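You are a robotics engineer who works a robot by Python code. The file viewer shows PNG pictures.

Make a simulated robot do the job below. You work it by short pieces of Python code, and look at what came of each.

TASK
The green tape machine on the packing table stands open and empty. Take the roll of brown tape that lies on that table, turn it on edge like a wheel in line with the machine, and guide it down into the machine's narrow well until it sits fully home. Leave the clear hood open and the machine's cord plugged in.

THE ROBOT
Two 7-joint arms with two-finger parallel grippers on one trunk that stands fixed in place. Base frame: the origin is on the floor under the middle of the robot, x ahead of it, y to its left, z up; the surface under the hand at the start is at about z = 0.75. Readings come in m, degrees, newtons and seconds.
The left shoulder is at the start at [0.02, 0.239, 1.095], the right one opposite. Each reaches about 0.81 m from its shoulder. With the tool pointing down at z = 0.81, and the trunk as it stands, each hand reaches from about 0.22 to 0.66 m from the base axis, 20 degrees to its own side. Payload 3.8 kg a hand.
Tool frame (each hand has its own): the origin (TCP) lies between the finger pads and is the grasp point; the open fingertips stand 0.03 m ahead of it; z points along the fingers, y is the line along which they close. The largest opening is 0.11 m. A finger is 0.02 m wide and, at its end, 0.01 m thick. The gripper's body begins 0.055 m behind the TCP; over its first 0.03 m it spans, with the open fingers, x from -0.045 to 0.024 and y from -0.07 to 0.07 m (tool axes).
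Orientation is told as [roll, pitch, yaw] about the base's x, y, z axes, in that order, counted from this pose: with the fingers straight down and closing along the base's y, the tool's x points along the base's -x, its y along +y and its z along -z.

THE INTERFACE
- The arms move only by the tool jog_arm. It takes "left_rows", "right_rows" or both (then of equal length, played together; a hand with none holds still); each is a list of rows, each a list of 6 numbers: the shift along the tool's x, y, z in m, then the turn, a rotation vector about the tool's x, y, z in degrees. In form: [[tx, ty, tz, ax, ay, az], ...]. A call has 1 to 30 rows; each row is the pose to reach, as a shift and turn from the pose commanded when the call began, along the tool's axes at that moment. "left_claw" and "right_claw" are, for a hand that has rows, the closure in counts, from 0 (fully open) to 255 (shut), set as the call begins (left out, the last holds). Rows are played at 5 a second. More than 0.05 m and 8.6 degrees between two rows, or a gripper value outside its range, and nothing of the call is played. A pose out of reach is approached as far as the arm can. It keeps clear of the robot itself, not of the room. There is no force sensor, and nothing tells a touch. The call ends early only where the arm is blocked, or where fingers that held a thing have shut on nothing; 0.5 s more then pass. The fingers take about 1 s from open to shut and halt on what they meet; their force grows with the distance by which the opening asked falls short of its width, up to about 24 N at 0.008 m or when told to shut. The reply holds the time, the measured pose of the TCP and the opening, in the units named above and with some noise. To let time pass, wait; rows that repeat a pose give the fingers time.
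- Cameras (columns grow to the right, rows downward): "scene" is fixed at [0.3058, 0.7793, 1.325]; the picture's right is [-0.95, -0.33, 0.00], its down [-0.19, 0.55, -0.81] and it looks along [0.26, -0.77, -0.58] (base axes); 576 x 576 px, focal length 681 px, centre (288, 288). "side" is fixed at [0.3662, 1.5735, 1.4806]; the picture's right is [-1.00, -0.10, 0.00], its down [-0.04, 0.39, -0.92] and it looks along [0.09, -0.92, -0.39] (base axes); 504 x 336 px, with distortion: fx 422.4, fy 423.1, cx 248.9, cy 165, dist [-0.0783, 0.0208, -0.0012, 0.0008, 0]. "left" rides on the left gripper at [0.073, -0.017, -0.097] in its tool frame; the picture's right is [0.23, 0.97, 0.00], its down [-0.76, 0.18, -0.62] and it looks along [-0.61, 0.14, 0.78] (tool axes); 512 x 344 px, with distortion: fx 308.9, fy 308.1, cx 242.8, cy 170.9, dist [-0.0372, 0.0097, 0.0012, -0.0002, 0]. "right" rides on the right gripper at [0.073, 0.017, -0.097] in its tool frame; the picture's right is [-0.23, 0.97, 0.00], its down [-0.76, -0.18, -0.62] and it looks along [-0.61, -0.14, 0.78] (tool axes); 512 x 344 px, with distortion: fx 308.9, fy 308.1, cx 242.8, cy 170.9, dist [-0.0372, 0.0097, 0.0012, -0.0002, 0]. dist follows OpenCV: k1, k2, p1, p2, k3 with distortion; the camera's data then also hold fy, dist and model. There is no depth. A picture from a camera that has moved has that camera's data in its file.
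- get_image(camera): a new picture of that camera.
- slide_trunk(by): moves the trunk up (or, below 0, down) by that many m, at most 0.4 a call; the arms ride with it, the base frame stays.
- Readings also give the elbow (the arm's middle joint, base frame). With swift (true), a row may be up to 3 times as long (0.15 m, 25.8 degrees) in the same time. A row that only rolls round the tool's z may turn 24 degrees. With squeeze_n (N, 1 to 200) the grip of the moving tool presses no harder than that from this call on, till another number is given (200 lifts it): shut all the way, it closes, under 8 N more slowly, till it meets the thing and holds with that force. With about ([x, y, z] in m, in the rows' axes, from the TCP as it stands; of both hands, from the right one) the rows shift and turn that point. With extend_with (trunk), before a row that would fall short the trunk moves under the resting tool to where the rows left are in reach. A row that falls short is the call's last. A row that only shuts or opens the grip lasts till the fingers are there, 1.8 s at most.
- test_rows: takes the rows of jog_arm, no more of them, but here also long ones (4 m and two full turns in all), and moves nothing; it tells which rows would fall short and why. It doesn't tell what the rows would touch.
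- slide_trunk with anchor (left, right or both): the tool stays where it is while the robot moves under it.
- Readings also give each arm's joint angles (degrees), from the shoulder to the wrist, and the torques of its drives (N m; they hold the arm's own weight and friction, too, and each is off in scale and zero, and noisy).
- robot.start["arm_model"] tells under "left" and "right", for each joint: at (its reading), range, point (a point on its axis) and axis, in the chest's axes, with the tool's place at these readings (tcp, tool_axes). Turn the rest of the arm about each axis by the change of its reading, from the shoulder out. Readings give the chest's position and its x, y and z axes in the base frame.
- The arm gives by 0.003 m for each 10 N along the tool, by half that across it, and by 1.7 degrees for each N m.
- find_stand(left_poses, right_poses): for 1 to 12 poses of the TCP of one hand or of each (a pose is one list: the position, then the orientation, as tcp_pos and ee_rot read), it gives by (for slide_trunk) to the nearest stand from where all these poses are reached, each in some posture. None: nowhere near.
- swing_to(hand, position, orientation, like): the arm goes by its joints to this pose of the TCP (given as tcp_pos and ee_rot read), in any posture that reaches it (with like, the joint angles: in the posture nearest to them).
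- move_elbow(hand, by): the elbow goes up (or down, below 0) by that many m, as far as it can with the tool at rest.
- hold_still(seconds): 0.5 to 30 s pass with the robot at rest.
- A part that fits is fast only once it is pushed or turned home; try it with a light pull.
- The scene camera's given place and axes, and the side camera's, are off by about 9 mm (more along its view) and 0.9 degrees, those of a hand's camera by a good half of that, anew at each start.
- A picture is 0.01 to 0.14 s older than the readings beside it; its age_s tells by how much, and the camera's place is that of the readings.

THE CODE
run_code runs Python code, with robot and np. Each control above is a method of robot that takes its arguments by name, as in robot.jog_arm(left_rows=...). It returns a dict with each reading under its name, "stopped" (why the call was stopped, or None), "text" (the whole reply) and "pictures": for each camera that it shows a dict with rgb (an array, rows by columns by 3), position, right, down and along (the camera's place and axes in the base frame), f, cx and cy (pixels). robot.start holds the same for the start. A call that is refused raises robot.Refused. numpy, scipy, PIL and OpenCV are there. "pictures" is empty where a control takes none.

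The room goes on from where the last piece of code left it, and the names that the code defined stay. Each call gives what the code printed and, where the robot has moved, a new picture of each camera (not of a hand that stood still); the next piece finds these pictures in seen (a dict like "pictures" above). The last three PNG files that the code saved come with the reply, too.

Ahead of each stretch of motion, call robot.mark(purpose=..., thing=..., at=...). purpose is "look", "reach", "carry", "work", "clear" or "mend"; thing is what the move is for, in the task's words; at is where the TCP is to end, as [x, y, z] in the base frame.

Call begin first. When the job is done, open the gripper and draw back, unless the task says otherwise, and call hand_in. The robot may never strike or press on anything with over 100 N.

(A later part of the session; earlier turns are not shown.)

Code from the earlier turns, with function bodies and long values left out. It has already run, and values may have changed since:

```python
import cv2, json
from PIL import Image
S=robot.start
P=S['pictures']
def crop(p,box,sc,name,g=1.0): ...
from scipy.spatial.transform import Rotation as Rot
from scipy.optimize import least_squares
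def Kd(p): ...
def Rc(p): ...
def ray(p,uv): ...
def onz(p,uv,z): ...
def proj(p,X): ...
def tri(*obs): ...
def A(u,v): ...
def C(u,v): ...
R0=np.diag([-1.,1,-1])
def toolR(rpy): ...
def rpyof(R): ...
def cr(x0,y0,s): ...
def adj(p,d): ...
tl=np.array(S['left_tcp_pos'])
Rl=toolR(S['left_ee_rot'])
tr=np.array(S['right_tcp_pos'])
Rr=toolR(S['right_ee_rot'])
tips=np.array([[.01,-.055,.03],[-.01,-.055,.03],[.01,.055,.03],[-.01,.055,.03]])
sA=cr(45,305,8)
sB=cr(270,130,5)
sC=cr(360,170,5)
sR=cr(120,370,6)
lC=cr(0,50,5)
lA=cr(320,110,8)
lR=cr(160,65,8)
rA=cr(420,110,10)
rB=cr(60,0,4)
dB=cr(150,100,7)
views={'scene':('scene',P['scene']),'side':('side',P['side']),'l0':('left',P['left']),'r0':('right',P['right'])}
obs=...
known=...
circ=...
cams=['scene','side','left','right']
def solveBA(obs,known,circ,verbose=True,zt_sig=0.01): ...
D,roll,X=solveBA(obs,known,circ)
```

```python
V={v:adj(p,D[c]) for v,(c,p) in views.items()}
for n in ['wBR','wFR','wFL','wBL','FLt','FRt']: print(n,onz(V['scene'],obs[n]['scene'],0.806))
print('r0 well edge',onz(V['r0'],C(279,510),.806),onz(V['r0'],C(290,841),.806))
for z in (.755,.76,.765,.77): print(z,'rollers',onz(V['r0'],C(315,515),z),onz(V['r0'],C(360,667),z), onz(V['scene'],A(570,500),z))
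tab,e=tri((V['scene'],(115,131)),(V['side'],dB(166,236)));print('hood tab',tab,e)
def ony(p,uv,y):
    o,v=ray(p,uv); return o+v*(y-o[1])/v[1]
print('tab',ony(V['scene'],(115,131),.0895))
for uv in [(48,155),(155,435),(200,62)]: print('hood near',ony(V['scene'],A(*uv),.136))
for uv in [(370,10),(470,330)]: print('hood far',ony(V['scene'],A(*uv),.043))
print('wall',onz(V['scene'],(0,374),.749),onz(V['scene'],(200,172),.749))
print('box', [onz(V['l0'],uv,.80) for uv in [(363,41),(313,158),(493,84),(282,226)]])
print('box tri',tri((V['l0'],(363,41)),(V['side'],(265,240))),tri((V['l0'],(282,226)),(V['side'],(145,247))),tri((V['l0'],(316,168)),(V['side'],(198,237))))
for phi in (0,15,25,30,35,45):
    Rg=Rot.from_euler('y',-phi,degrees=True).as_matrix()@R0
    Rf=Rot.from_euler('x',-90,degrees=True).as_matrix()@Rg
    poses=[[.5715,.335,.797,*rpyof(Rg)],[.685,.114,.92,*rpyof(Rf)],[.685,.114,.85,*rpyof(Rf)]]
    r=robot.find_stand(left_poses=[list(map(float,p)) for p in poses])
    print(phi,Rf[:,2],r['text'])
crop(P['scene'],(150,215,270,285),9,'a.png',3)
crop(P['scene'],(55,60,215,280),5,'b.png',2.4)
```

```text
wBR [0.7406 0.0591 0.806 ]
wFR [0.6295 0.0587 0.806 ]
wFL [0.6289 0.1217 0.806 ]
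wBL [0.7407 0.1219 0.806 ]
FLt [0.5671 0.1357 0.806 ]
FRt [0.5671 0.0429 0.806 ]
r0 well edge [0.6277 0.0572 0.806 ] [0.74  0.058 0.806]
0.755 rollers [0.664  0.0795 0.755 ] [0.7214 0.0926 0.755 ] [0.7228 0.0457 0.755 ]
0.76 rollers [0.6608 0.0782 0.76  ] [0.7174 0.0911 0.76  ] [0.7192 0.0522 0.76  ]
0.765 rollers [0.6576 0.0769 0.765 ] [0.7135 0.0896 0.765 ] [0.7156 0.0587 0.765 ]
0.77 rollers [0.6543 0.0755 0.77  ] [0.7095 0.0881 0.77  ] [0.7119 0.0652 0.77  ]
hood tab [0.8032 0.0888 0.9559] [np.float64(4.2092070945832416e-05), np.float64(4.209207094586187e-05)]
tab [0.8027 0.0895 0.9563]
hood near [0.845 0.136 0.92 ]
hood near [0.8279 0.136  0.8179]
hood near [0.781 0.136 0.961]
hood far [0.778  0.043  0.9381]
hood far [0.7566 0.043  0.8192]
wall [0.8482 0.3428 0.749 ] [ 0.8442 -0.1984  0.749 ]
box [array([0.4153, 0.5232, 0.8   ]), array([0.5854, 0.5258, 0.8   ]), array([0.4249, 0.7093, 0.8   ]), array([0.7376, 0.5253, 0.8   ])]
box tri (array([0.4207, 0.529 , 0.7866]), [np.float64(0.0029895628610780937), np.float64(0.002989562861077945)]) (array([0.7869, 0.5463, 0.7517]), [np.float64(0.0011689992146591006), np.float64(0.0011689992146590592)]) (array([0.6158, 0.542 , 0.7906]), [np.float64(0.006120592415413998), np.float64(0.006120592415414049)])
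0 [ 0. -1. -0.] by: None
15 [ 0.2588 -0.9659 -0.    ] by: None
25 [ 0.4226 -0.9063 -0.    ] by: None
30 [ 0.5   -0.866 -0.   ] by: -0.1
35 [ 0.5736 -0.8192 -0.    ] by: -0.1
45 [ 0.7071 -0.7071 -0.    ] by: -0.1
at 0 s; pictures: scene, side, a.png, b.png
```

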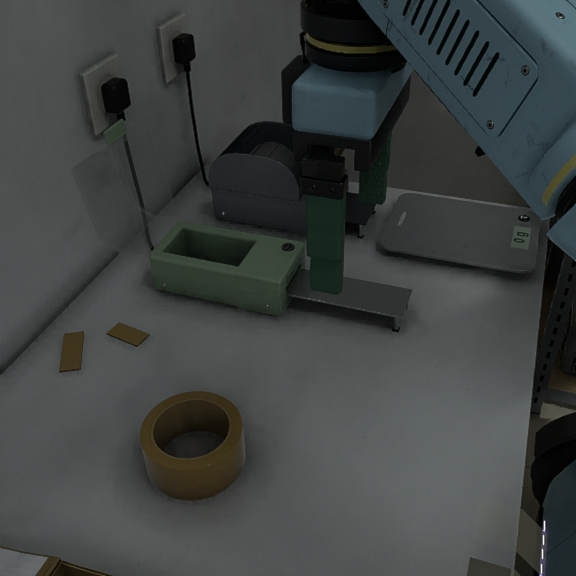

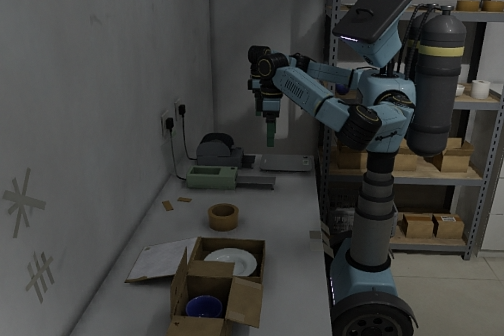

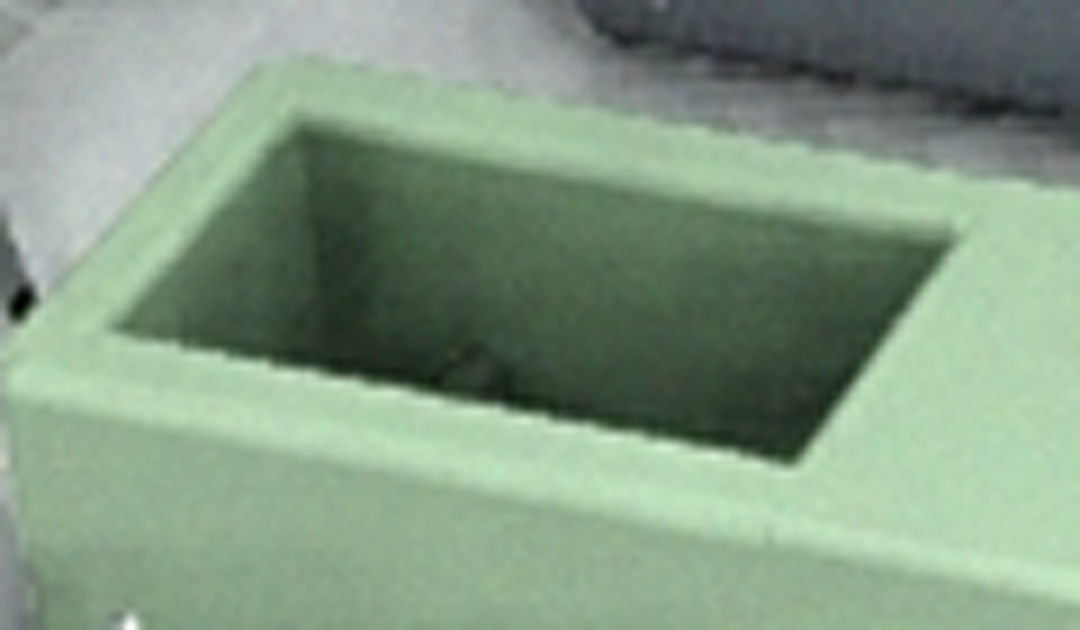

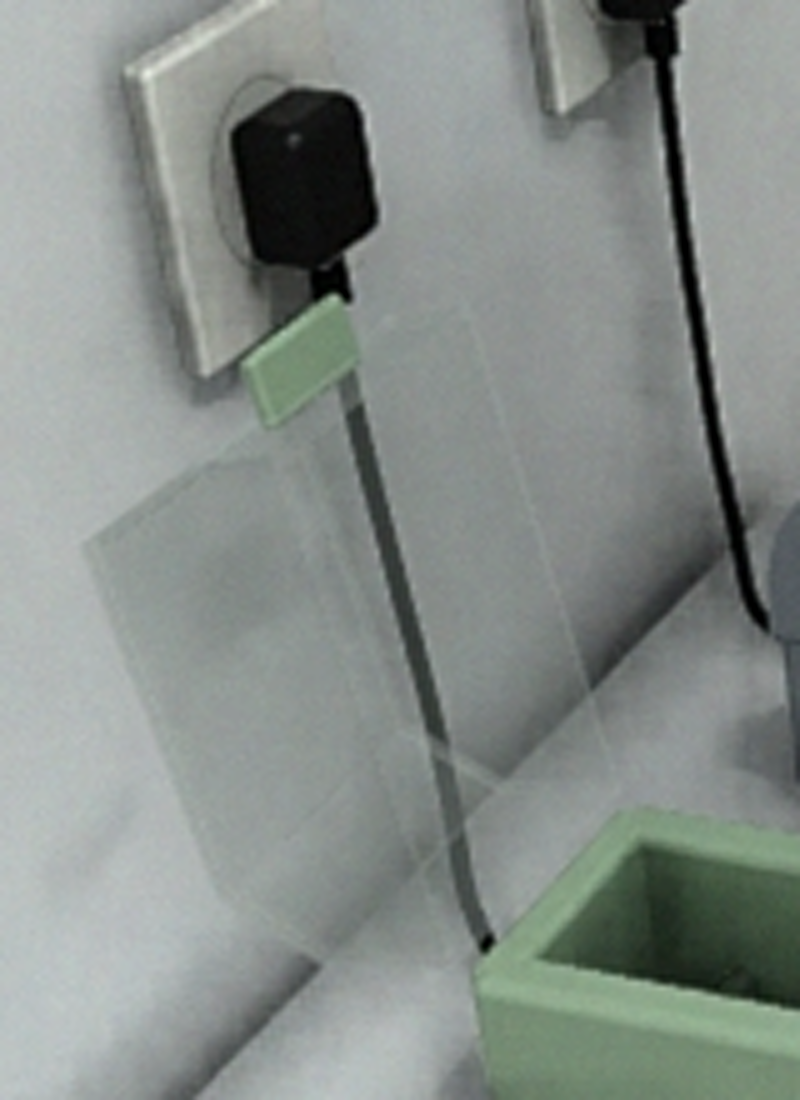

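```python
M=S['arm_model']['left']
def fk(q):
    R=np.eye(3);t=np.zeros(3);pts=[]
    for i in range(7):
        p=np.array(M['point'][i]);a=np.array(M['axis'][i]);a=a/np.linalg.norm(a)
        pts.append(R@p+t)
        Ri=Rot.from_rotvec(a*np.radians(q[i]-M['at'][i])).as_matrix()
        t=t+R@(p-Ri@p);R=R@Ri
    return R@np.array(M['tcp'])+t,R@np.array(M['tool_axes']).T,np.array(pts)
lo,hi=np.array(M['range']).T
def ik(p,R,cz,q0):
    def f(q):
        a,B,_=fk(q)
        return np.r_[(a+[0,0,cz]-p)*1000,np.degrees(Rot.from_matrix(B@R.T).as_rotvec())*3,(q-q0)*.003]
    s=least_squares(f,np.clip(q0,lo+1,hi-1),bounds=(lo,hi));return s.x,np.linalg.norm(s.fun[:6])
E=lambda ax,a:Rot.from_euler(ax,a,degrees=True).as_matrix()
def design(phi,beta,psi,d=0.0):
    f=np.radians(phi)
    t_lo=-0.01/np.cos(f)-d*np.tan(f); t_hi=0.03*np.sin(f)+0.01*np.cos(f)
    tc=(t_lo+t_hi)/2; half=(t_hi-t_lo)/2
    rin=np.sqrt(.038**2-half**2); rm=(rin+.051)/2
    off=np.array([-tc,-rm,.024-d]); Rg=E('y',-phi)@R0
    G=E('z',psi); F=E('y',beta)@E('x',-90)
    return np.array([.5715,.3796,.749+.024])+G@off,G@Rg,np.array([.685,.09,.810])+F@off,F@Rg,.051-rin
bx=np.array([[x,y,z] for x in np.linspace(-.045,.024,12) for y in np.linspace(-.07,.07,15) for z in (-.055,-.07,-.085)])
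def dbox(Pn,a=np.array([.565,.041,.70]),b=np.array([.754,.138,.807])):
    return np.linalg.norm(np.maximum(0,np.maximum(a-Pn,Pn-b)),axis=1).min()
for phi in (33,37,42):
  for beta in (0,15,25):
    for dz in (-.1,-.15):
        pg,Rg,pf,Rf,w=design(phi,beta,10)
        q1,e1=ik(pg,Rg,1.0948+dz,np.array(M['at'])); q2,e2=ik(pf,Rf,1.0948+dz,q1)
        print(phi,beta,dz,'clr %.4f w %.4f'%(dbox(pf+bx@Rf.T),w),q1.round(),q2.round(),round(e1,1),round(e2,1))
for dz in (-.1,-.13,-.15):
    q=dict(V['r0']);q['position']=q['position']+[0,0,dz]
    print(dz,proj(q,[[.629,.0585,.806],[.629,.1215,.806],[.7405,.0585,.806],[.685,.09,.86]]).round().tolist())
crop(P['side'],(220,30,380,170),6,'a.png',2.2)
crop(P['scene'],(260,0,440,300),3.5,'b.png',2.4)
```

```text
33 0 -0.1 clr 0.0091 w 0.0177 [  79.   55.  -81.   96. -123.   70. -125.] [  51.   16.  -26.   57.  -70.   47. -165.] 0.0 0.0
33 0 -0.15 clr 0.0091 w 0.0177 [  84.   56.  -80.   96. -119.   75. -127.] [  55.   19.  -30.   61.  -71.   45. -156.] 0.0 0.0
33 15 -0.1 clr 0.0091 w 0.0177 [  79.   55.  -81.   96. -123.   70. -125.] [  58.   18.  -34.   52.  -72.   48. -146.] 0.0 0.0
33 15 -0.15 clr 0.0091 w 0.0177 [  84.   56.  -80.   96. -119.   75. -127.] [  62.   21.  -37.   56.  -73.   47. -138.] 0.0 0.0
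33 25 -0.1 clr 0.0092 w 0.0177 [  79.   55.  -81.   96. -123.   70. -125.] [  63.   18.  -38.   47.  -73.   51. -136.] 0.0 0.0
33 25 -0.15 clr 0.0092 w 0.0177 [  84.   56.  -80.   96. -119.   75. -127.] [  67.   20.  -41.   50.  -73.   51. -129.] 0.0 0.0
37 0 -0.1 clr 0.0055 w 0.0183 [  77.   57.  -81.   99. -128.   68. -122.] [  49.   17.  -26.   62.  -74.   41. -160.] 0.0 0.0
37 0 -0.15 clr 0.0055 w 0.0183 [  83.   57.  -79.   99. -123.   73. -125.] [  53.   20.  -30.   66.  -76.   39. -151.] 0.0 0.0
37 15 -0.1 clr 0.0055 w 0.0183 [  77.   57.  -81.   99. -128.   68. -122.] [  56.   20.  -35.   58.  -77.   42. -139.] 0.0 0.0
37 15 -0.15 clr 0.0055 w 0.0183 [  83.   57.  -79.   99. -123.   73. -125.] [  61.   23.  -39.   62.  -78.   42. -131.] 0.0 0.0
37 25 -0.1 clr 0.0060 w 0.0183 [  77.   57.  -81.   99. -128.   68. -122.] [  61.   20.  -39.   53.  -78.   47. -129.] 0.0 0.0
37 25 -0.15 clr 0.0060 w 0.0183 [  83.   57.  -79.   99. -123.   73. -125.] [  66.   22.  -43.   56.  -79.   47. -122.] 0.0 0.0
42 0 -0.1 clr 0.0008 w 0.0190 [  75.   58.  -80.  102. -134.   65. -118.] [  80.   33.  -99.   67. -132.  -22.  -52.] 0.0 0.0
42 0 -0.15 clr 0.0008 w 0.0190 [  81.   59.  -79.  103. -129.   70. -121.] [  52.   22.  -33.   71.  -82.   32. -142.] 0.0 0.0
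42 15 -0.1 clr 0.0008 w 0.0190 [  75.   58.  -80.  102. -134.   65. -118.] [  55.   22.  -38.   64.  -84.   36. -130.] 0.0 0.0
42 15 -0.15 clr 0.0008 w 0.0190 [  81.   59.  -79.  103. -129.   70. -121.] [  61.   25.  -43.   67.  -86.   36. -121.] 0.0 0.0
42 25 -0.1 clr 0.0033 w 0.0190 [  75.   58.  -80.  102. -134.   65. -118.] [  60.   22.  -42.   59.  -86.   41. -119.] 0.0 0.0
42 25 -0.15 clr 0.0033 w 0.0190 [  81.   59.  -79.  103. -129.   70. -121.] [  66.   24.  -46.   62.  -86.   42. -112.] 0.0 0.0
-0.1 [[373.0, 173.0], [440.0, 162.0], [370.0, 244.0], [424.0, 249.0]]
-0.13 [[384.0, 194.0], [457.0, 183.0], [378.0, 265.0], [439.0, 277.0]]
-0.15 [[392.0, 210.0], [470.0, 198.0], [384.0, 281.0], [451.0, 298.0]]
at 0 s; pictures: a.png, b.png
```

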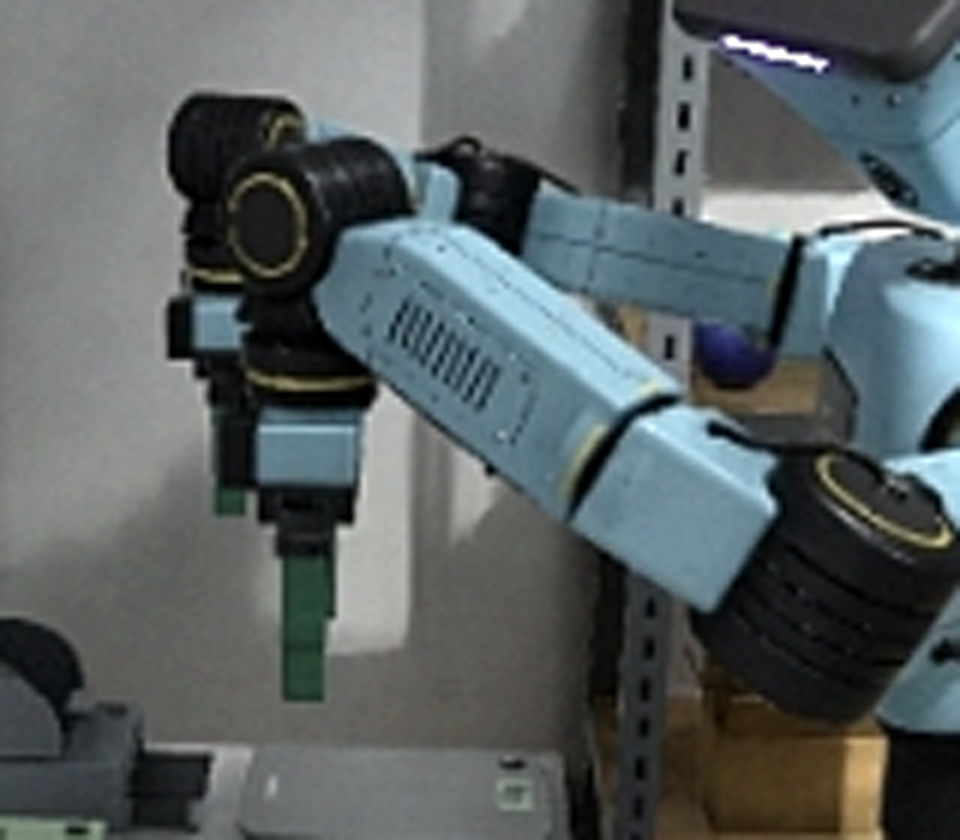

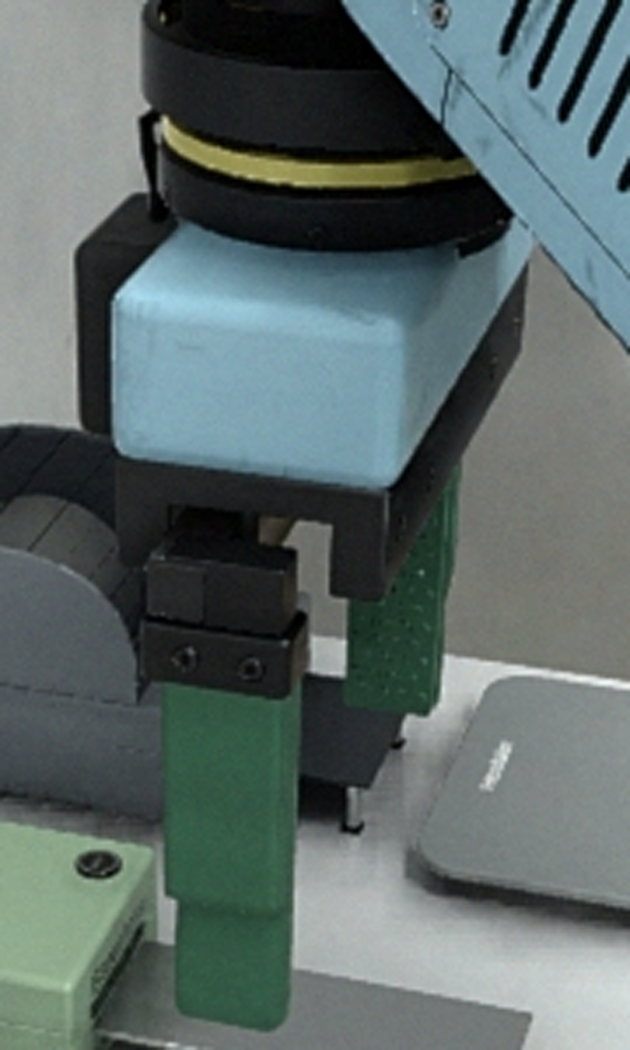

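```python
PHI,BETA,PSI=33,12,10
pg,Rg,pf,Rf,w=design(PHI,BETA,PSI)
poses=[[*pg,*rpyof(Rg)],[*(pf+[0,0,.08]),*rpyof(Rf)],[*(pf+[.004,-.004,-.005]),*rpyof(Rf)],[*(pf-Rf[:,2]*.08),*rpyof(Rf)]]
r=robot.find_stand(left_poses=[list(map(float,p)) for p in poses]);print(r['text'])
if r.get('by') is not None:
    robot.mark(purpose='reach',thing='roll of brown tape',at=[float(v) for v in pg])
    S1=robot.slide_trunk(by=min(-0.12,r['by']));print(S1['text'])
```

```text
by: -0.1
t: 2.0
left_tcp_pos: [0.4165, 0.3759, 0.9589]
left_ee_rot: [0.1, 0.1, 0.0]
left_opening: 0.1101
left_joint angles: [101.3, 63.1, -73.8, 97.6, -80.7, 115.1, -142.7]
left_joint torques: [13.29, -2.38, 6.36, -0.44, -0.08, -0.08, -0.11]
left_elbow: [0.1858, 0.5135, 1.0207]
right_tcp_pos: [0.4833, -0.0409, 0.9242]
right_ee_rot: [0.0, 0.0, 0.0]
right_opening: 0.1102
right_joint angles: [98.1, 13.5, -76.5, 76.7, -85.7, 106.7, -115.2]
right_joint torques: [18.69, 1.79, 4.97, 0.15, -0.2, 0.0, 0.2]
right_elbow: [0.3372, -0.2844, 1.0309]
trunk travel left (down, up): [-0.071, 0.499]
chest position: [-0.0006, 0.0002, 0.9766]
chest axes: [[1.0, 0.0, 0.0001], [0.0, 1.0, 0.0], [-0.0001, 0.0, 1.0]]
at 2 s; pictures: scene, right, left, side
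```

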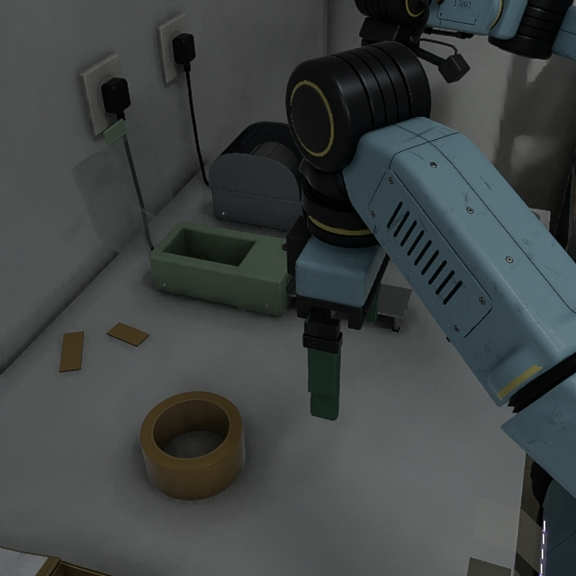

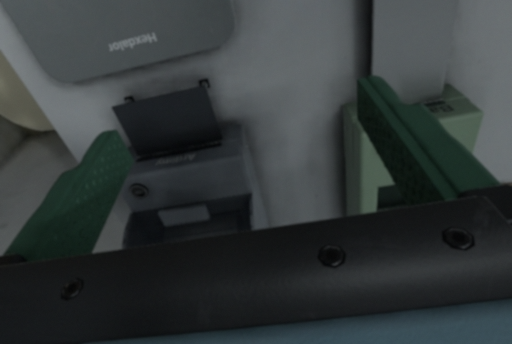

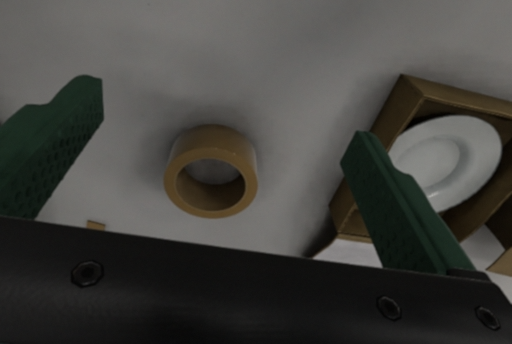

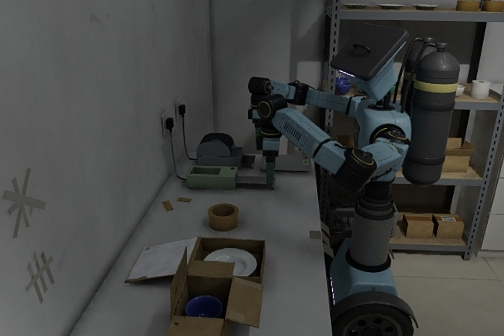

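```python
P1=dict(seen)
def rollcurves(c,ax,n=72,Ro=.051,Ri=.038,h=.048):
    ax=np.array(ax,float);ax/=np.linalg.norm(ax);u=np.cross(ax,[1,0,0]);u/=np.linalg.norm(u);v=np.cross(ax,u)
    t=np.linspace(0,2*np.pi,n)[:,None]
    return [np.array(c)+s*h/2*ax+r*(np.cos(t)*u+np.sin(t)*v) for s in(1,-1) for r in (Ro,Ri)]
def rect(x0,x1,y0,y1,z,n=20):
    c=np.array([[x0,y0,z],[x1,y0,z],[x1,y1,z],[x0,y1,z],[x0,y0,z]])
    return np.concatenate([np.linspace(c[i],c[i+1],n) for i in range(4)])
mach=[rect(.629,.7405,.0585,.1215,.806),rect(.567,.752,.043,.136,.806)]
def overlay(p,cam,curves,box,sc,name,g=1.8):
    q=adj(p,D[cam])
    im=np.clip(p['rgb'][box[1]:box[3],box[0]:box[2]].astype(float)*g,0,255).astype(np.uint8)
    im=np.ascontiguousarray(cv2.resize(im,None,fx=sc,fy=sc,interpolation=cv2.INTER_CUBIC))
    cols=[(255,0,0),(0,0,255),(255,0,255),(0,255,255),(255,255,0),(255,128,0)]
    for i,cv in enumerate(curves):
        cv=np.array(cv); cv=cv[(cv-q['position'])@q['along']>.01]
        if len(cv)==0: continue
        for u,v in proj(q,cv):
            if abs(u)<3000 and abs(v)<3000: cv2.circle(im,(int(round((u-box[0]+.5)*sc-.5)),int(round((v-box[1]+.5)*sc-.5))),2,cols[i%6],-1)
    Image.fromarray(im).save(name)
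rc=rollcurves([.5715,.3796,.7718],[0,0,1])
overlay(P1['left'],'left',rc,(150,110,275,230),8,'a.png')
overlay(P1['right'],'right',mach+[[X[k] for k in('logo','foot1','foot2')]],(90,20,500,230),3,'b.png')
overlay(P1['scene'],'scene',rc+[np.array(S1['left_tcp_pos'])+tips@toolR(S1['left_ee_rot']).T],(120,330,370,510),4,'c.png')
```

```text
at 2 s; pictures: a.png, b.png, c.png
```

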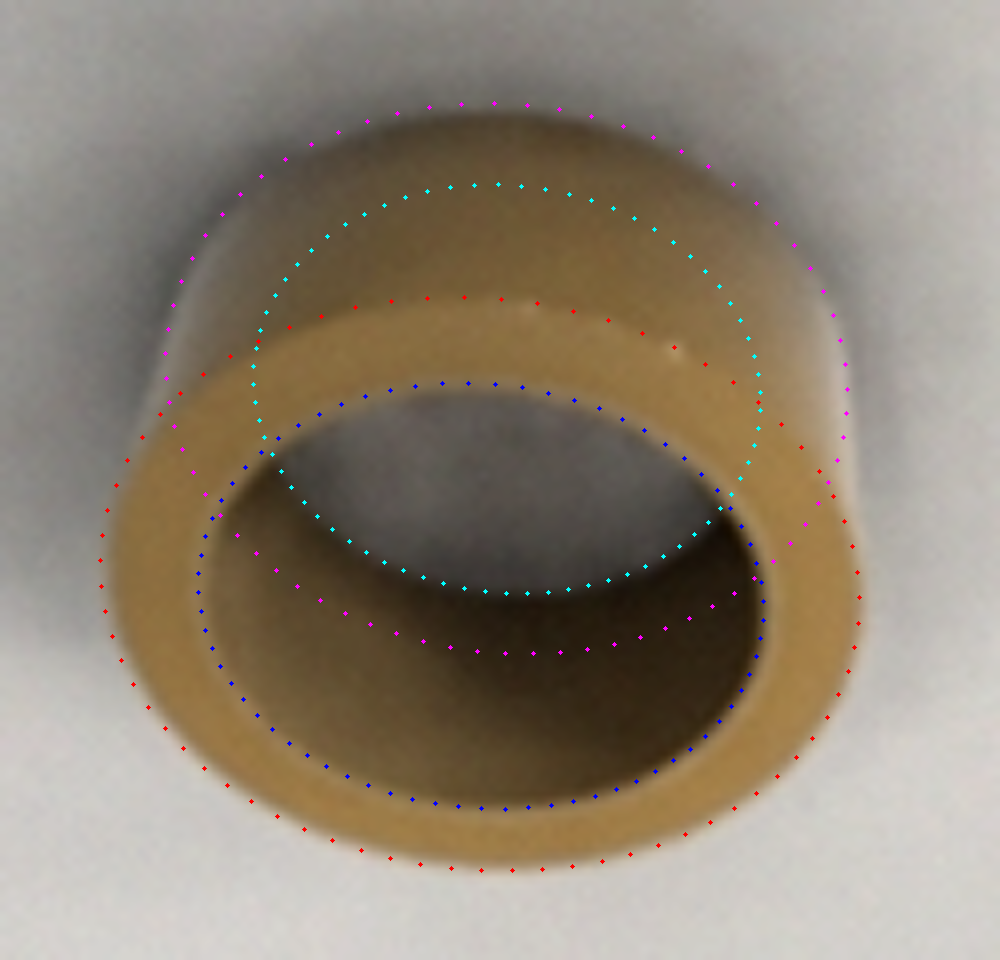

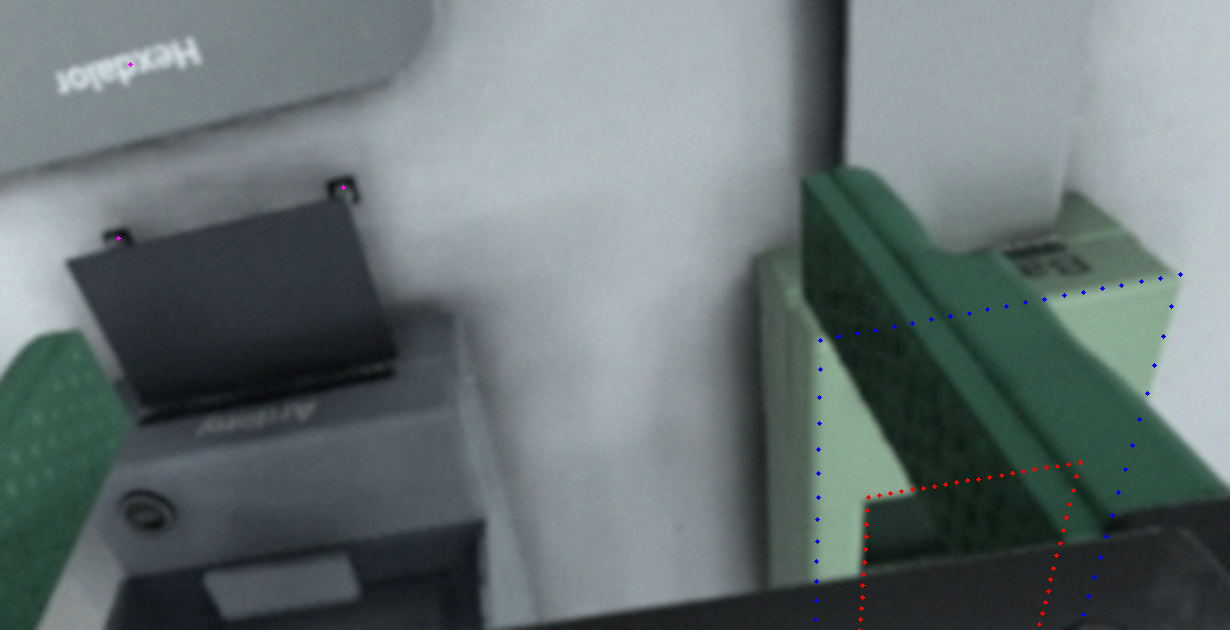

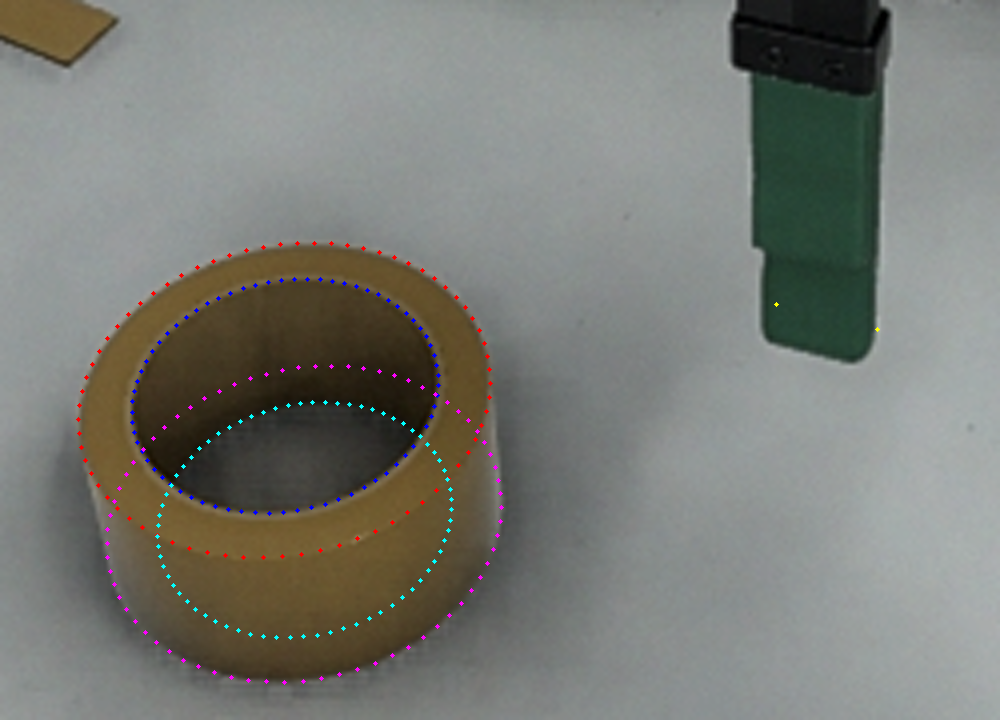

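```python
cur={'p':np.array(S1['left_tcp_pos']),'R':toolR(S1['left_ee_rot'])}
def torows(path):
    return [[float(v) for v in np.r_[cur['R'].T@(p-cur['p']),np.degrees(Rot.from_matrix(cur['R'].T@R).as_rotvec())]] for p,R in path]
def slerp(Ra,Rb,s): return Ra@Rot.from_rotvec(Rot.from_matrix(Ra.T@Rb).as_rotvec()*s).as_matrix()
def bez(pts,s):
    pts=[np.array(p,float) for p in pts]
    while len(pts)>1: pts=[a*(1-s)+b*s for a,b in zip(pts[:-1],pts[1:])]
    return pts[0]
ease=lambda t:3*t*t-2*t**3
def curve(ctrl,Rb,n,r0=0,r1=1):
    out=[]
    for i in range(1,n+1):
        t=i/n; out.append((bez([cur['p']]+list(ctrl),ease(t)),slerp(cur['R'],Rb,ease(np.clip((t-r0)/(r1-r0),0,1)))))
    return out
def go(path,**kw):
    r=robot.jog_arm(left_rows=torows(path),**kw)
    pm=np.array(r['left_tcp_pos']);Rm=toolR(r['left_ee_rot'])
    print('stopped',r['stopped'],'err mm',(pm-path[-1][0])*1000,'deg',np.degrees(Rot.from_matrix(Rm@path[-1][1].T).as_rotvec()))
    print(r['text'])
    if r['stopped']: cur['p'],cur['R']=pm,Rm
    else: cur['p'],cur['R']=path[-1]
    return r
pg=pg+[0,.0005,-.001]
pre=pg-.055*Rg[:,2]
path=curve([pre-.04*Rg[:,2],pre],Rg,10)
t=robot.test_rows(left_rows=torows(path+[(pg,Rg),(pg+[0,0,.1],Rg),(pf+[0,0,.08],Rf),(pf,Rf)]));print(t['text'])
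```

```text
every row is in reach
at 2 s; pictures: scene, side
```

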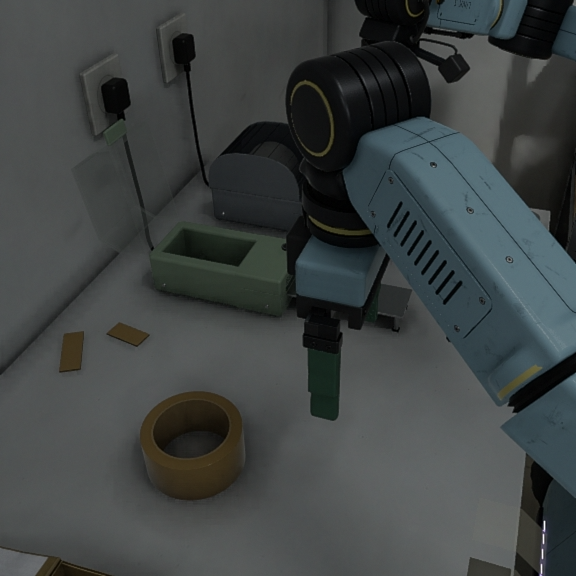

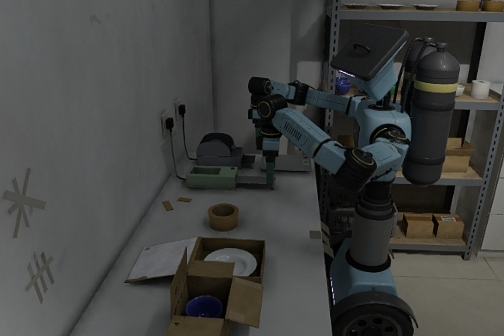

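```python
robot.mark(purpose='reach',thing='roll of brown tape',at=[float(v) for v in pg])
S2=go(path,left_claw=158)
p=robot.get_image(camera='left')['pictures']['left']; ps=robot.get_image(camera='scene')['pictures']['scene']
P2={'left':p,'scene':ps}
def fingers(pos,R,op):
    out=[]
    for s in(-1,1):
        c=np.array([[.01,s*op/2,-.03],[.01,s*op/2,.03],[-.01,s*op/2,.03],[-.01,s*op/2,-.03]])
        out.append(np.concatenate([np.linspace(c[i],c[i+1],13) for i in range(3)]))
    return np.array(pos)+np.concatenate(out)@R.T
fg=fingers(S2['left_tcp_pos'],toolR(S2['left_ee_rot']),S2['left_opening'])
overlay(p,'left',rc+[fg,fingers(pg,Rg,S2['left_opening'])]+mach,(0,0,400,260),3,'a.png')
overlay(ps,'scene',rc+[fg,fingers(pg,Rg,S2['left_opening'])],(120,270,340,510),4,'b.png')
```

```text
stopped None err mm [ 0.5856 -0.4822 -2.0269] deg [ 0.1171 -0.1825 -0.0454]
t: 4.5
left_tcp_pos: [0.5436, 0.3318, 0.8401]
left_ee_rot: [0.1, -33.2, 9.9]
left_opening: 0.0415
left_joint angles: [88.3, 59.3, -83.6, 104.2, -117.1, 76.2, -123.0]
left_joint torques: [14.85, -0.88, 7.61, 0.54, -0.53, -0.48, -0.17]
left_elbow: [0.2109, 0.5001, 0.9742]
right_tcp_pos: [0.4841, -0.041, 0.9261]
right_ee_rot: [0.0, 0.0, -0.1]
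right_opening: 0.1102
right_joint angles: [98.1, 13.5, -76.5, 76.6, -85.7, 106.7, -115.2]
right_joint torques: [18.51, 1.24, 4.99, -0.14, -0.06, 0.09, 0.12]
right_elbow: [0.3371, -0.2836, 1.028]
left joints allow a turn about the tool's z of: [50.0, -330.0]
trunk travel left (down, up): [-0.071, 0.499]
chest position: [-0.0004, 0.0014, 0.9747]
chest axes: [[1.0, 0.0, 0.0], [0.0, 1.0, 0.0], [0.0, 0.0, 1.0]]
at 4 s; pictures: scene, left, side, a.png, b.png
```

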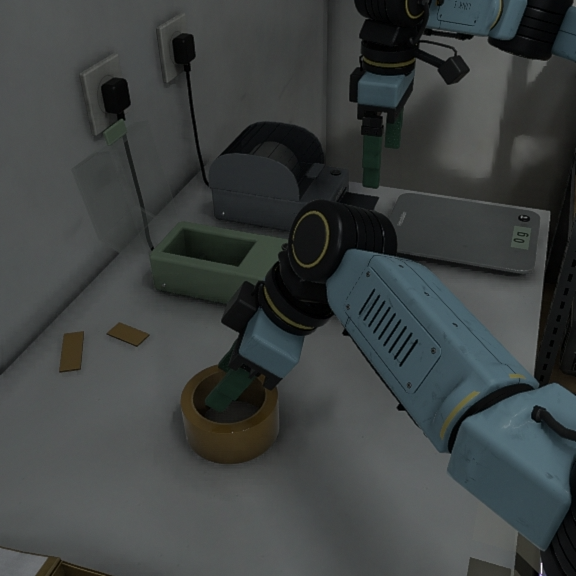

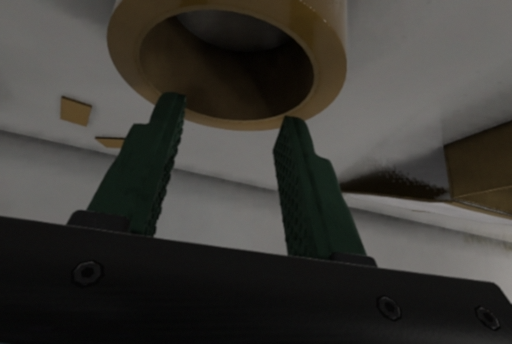

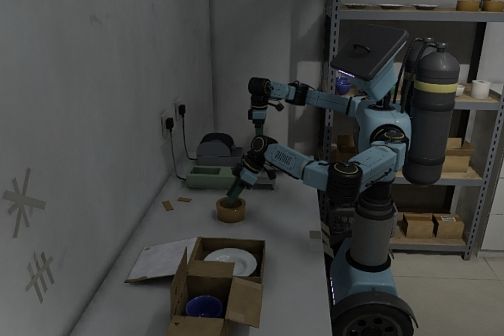

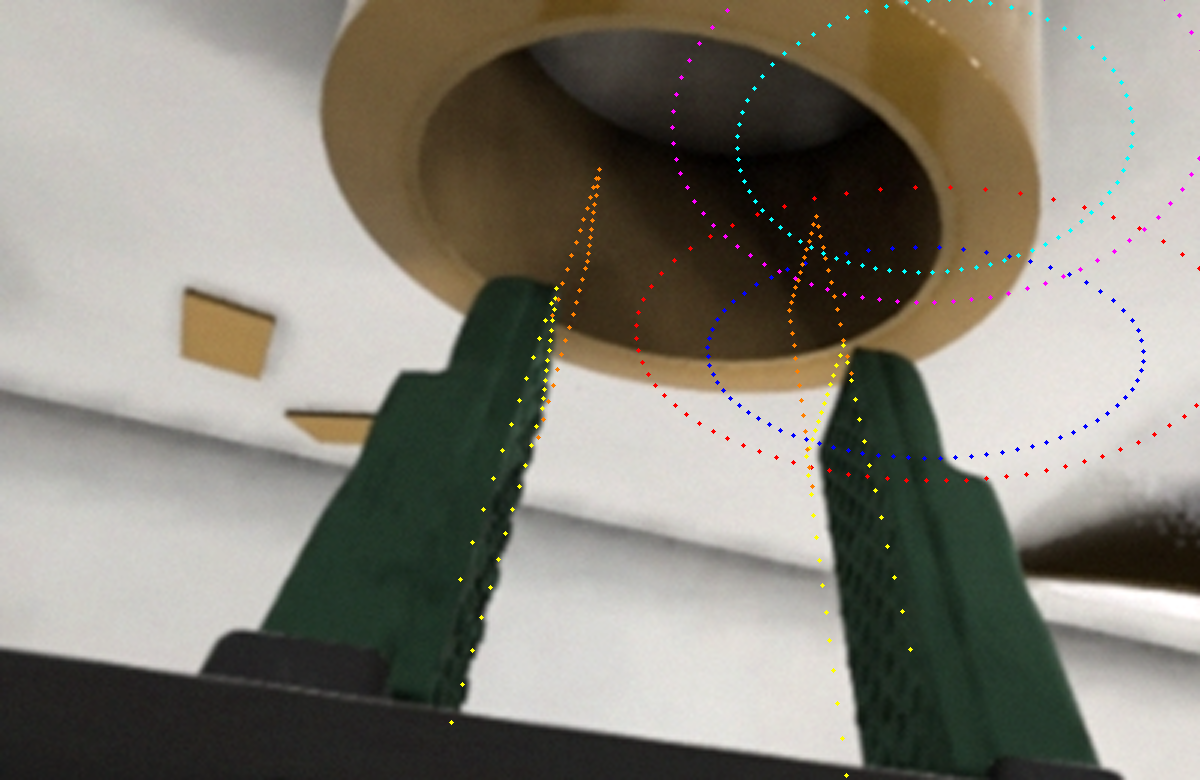

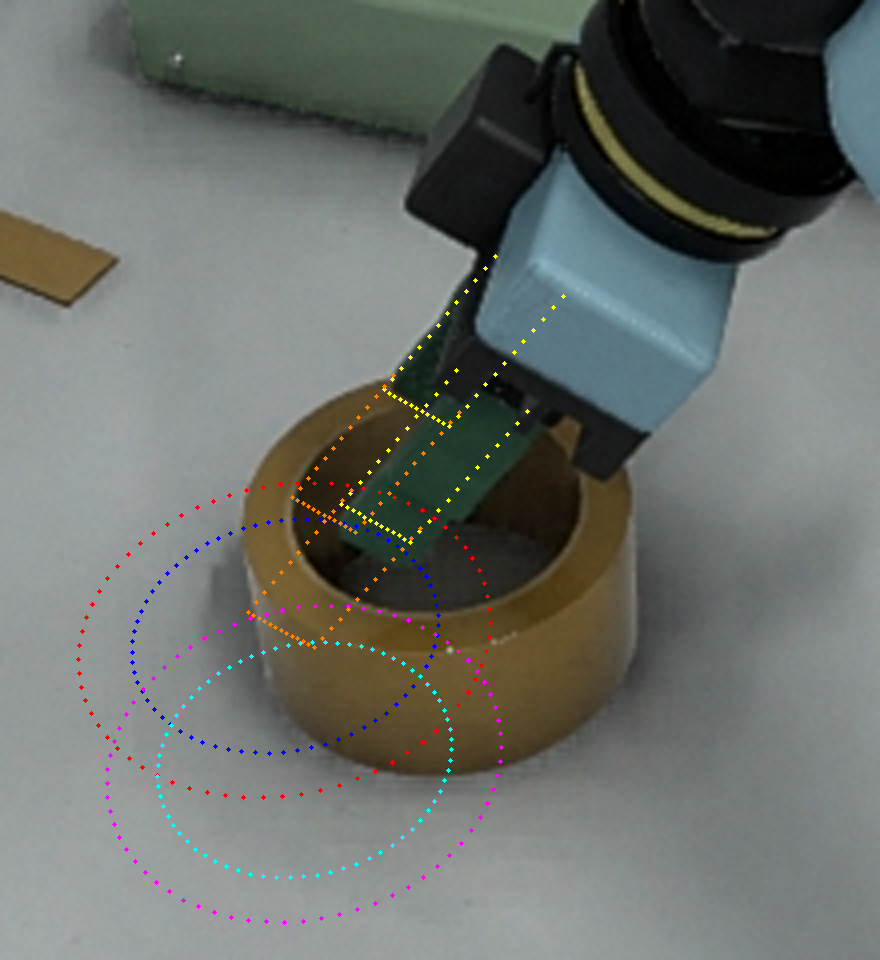

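```python
a3=cr(0,0,3); b4=cr(120,270,4)
def fitc(p,cam,pts,z):
    q=adj(p,D[cam]);Q=np.array([onz(q,uv,z)[:2] for uv in pts])
    s=least_squares(lambda x:np.hypot(*(Q-x[:2]).T)-x[2],[*Q.mean(0),.04]);return s.x,np.abs(s.fun).max()
lo_=[a3(*u) for u in [(321,110),(355,215),(450,305),(600,370),(760,392),(940,350),(1040,205),(1000,90),(345,25)]]
li_=[a3(*u) for u in [(418,170),(470,70),(640,29),(800,62),(900,135),(943,235),(880,330),(730,360),(600,340),(455,255)]]
so_=[b4(*u) for u in [(243,520),(290,425),(375,381),(632,500),(590,590),(440,652),(300,615)]]
si_=[b4(*u) for u in [(292,515),(340,440),(581,500),(540,572),(420,613),(325,580)]]
for z in (.794,.796,.798):
    print(z,fitc(P2['left'],'left',lo_,z),fitc(P2['left'],'left',li_,z),fitc(P2['scene'],'scene',so_,z),fitc(P2['scene'],'scene',si_,z))
q=adj(P2['left'],D['left'])
for k,uv in {'s1a':(186,292),'s1b':(276,321),'s1c':(260,380),'s1d':(181,356),'s2a':(286,415)}.items(): print(k,proj(q,X[k])[0]-a3(*uv))
print('lowest planned tip z',min((p_+tips@R_.T)[:,2].min() for p_,R_ in path))
for c in ('scene','left'):
    d=np.abs(cv2.GaussianBlur(seen[c]['rgb'].astype(float),(0,0),1)-cv2.GaussianBlur(P2[c]['rgb'].astype(float),(0,0),1)).max(2);print(c,d.max(),(d>12).sum())
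overlay(seen['scene'],'scene',mach,(60,110,330,330),4,'a.png')
```

```text
0.794 (array([0.5558, 0.3292, 0.0514]), np.float64(0.0005926920858874626)) (array([0.5565, 0.3294, 0.0386]), np.float64(0.000842883690415068)) (array([0.5537, 0.3252, 0.051 ]), np.float64(0.0007162216014333367)) (array([0.5538, 0.3263, 0.0374]), np.float64(0.0005111514429406577))
0.796 (array([0.553 , 0.3286, 0.0502]), np.float64(0.0005786040700126102)) (array([0.5538, 0.3287, 0.0377]), np.float64(0.0008228487359492886)) (array([0.5528, 0.3269, 0.0509]), np.float64(0.0007134724874243159)) (array([0.5529, 0.328 , 0.0373]), np.float64(0.0005091894613659317))
0.798 (array([0.5503, 0.328 , 0.0489]), np.float64(0.000564516054108663)) (array([0.551 , 0.3281, 0.0368]), np.float64(0.0008028137814908021)) (array([0.5519, 0.3287, 0.0507]), np.float64(0.000710723373062265)) (array([0.5519, 0.3297, 0.0371]), np.float64(0.0005072274798101559))
s1a [-1.9765 -0.7305]
s1b [-2.4219 -0.5745]
s1c [-1.4215 -0.7672]
s1d [-1.8179 -0.6505]
s2a [-1.7687 -0.2551]
lowest planned tip z 0.8115203738484854
scene 2.4831374694609707 0
left 14.768857163743832 1089
at 4 s; pictures: a.png
```

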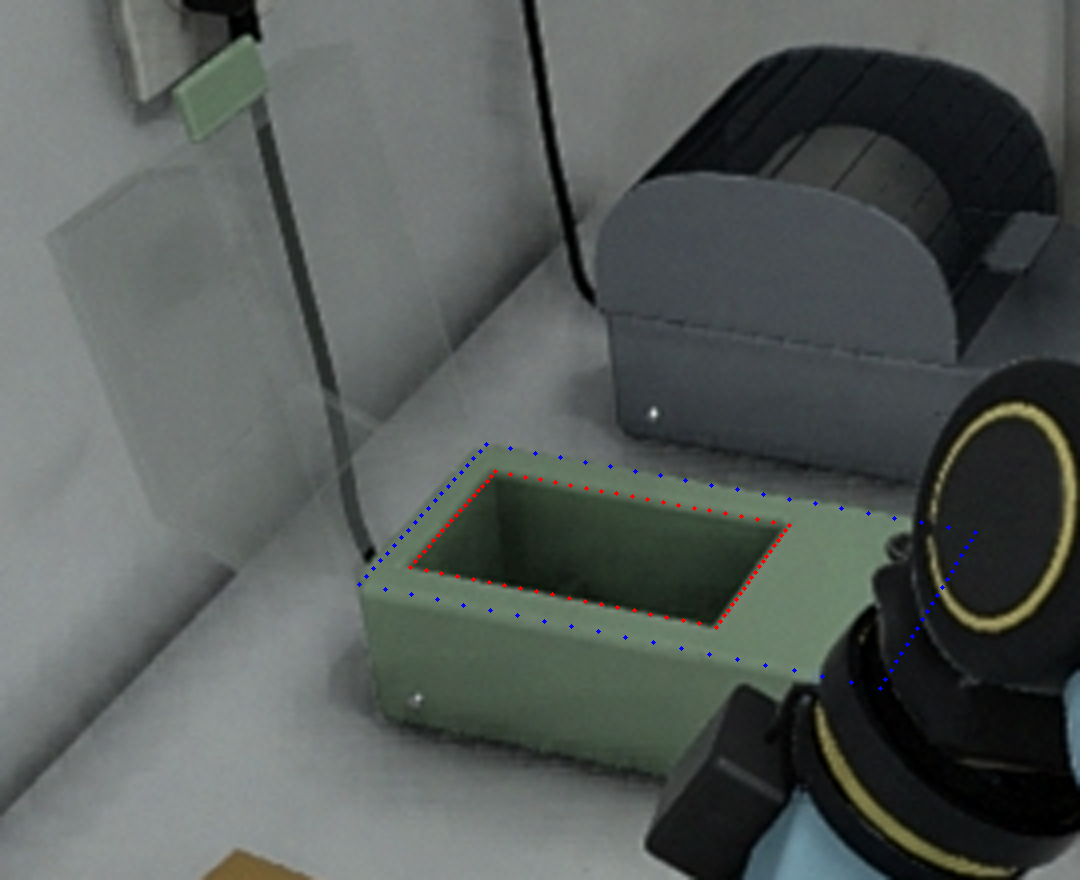

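```python
cR=np.array([.553,.3278,.7722])
pg0,Rg,pf,Rf,w=design(PHI,BETA,PSI)
pg=pg0-np.array([.5715,.3796,.773])+cR
pre=pg-.05*Rg[:,2]
robot.mark(purpose='reach',thing='roll of brown tape',at=[float(v) for v in pg])
S3=go(curve([pre-.018*Rg[:,2],pre],Rg,5))
P3={c:robot.get_image(camera=c)['pictures'][c] for c in('left','scene')}
rc=rollcurves(cR,[0,0,1])
fg=fingers(S3['left_tcp_pos'],toolR(S3['left_ee_rot']),S3['left_opening'])
overlay(P3['left'],'left',rc+[fg,fingers(pg,Rg,S3['left_opening'])]+mach,(0,0,440,260),2.5,'a.png')
overlay(P3['scene'],'scene',rc+[fg,fingers(pg,Rg,S3['left_opening'])],(140,250,360,490),4,'b.png')
```

```text
stopped None err mm [-1.5963 -0.9551 -1.1335] deg [ 0.1824 -0.0695  0.0091]
t: 5.9
left_tcp_pos: [0.5256, 0.2795, 0.837]
left_ee_rot: [0.2, -33.1, 9.9]
left_opening: 0.0415
left_joint angles: [88.0, 55.0, -83.7, 109.7, -119.7, 80.7, -114.1]
left_joint torques: [15.26, -0.24, 7.67, 0.81, -0.61, -0.38, -0.04]
left_elbow: [0.2282, 0.4841, 0.9706]
right_tcp_pos: [0.484, -0.041, 0.9261]
right_ee_rot: [0.0, 0.0, -0.1]
right_opening: 0.1102
right_joint angles: [98.1, 13.5, -76.5, 76.7, -85.7, 106.7, -115.2]
right_joint torques: [19.24, 1.67, 5.37, 0.0, -0.15, 0.08, 0.18]
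right_elbow: [0.3371, -0.2836, 1.028]
left joints allow a turn about the tool's z of: [60.0, -320.0]
trunk travel left (down, up): [-0.071, 0.499]
chest position: [-0.0004, 0.0014, 0.9747]
chest axes: [[1.0, 0.0, 0.0], [0.0, 1.0, 0.0], [0.0, 0.0, 1.0]]
at 6 s; pictures: scene, left, side, a.png, b.png
```

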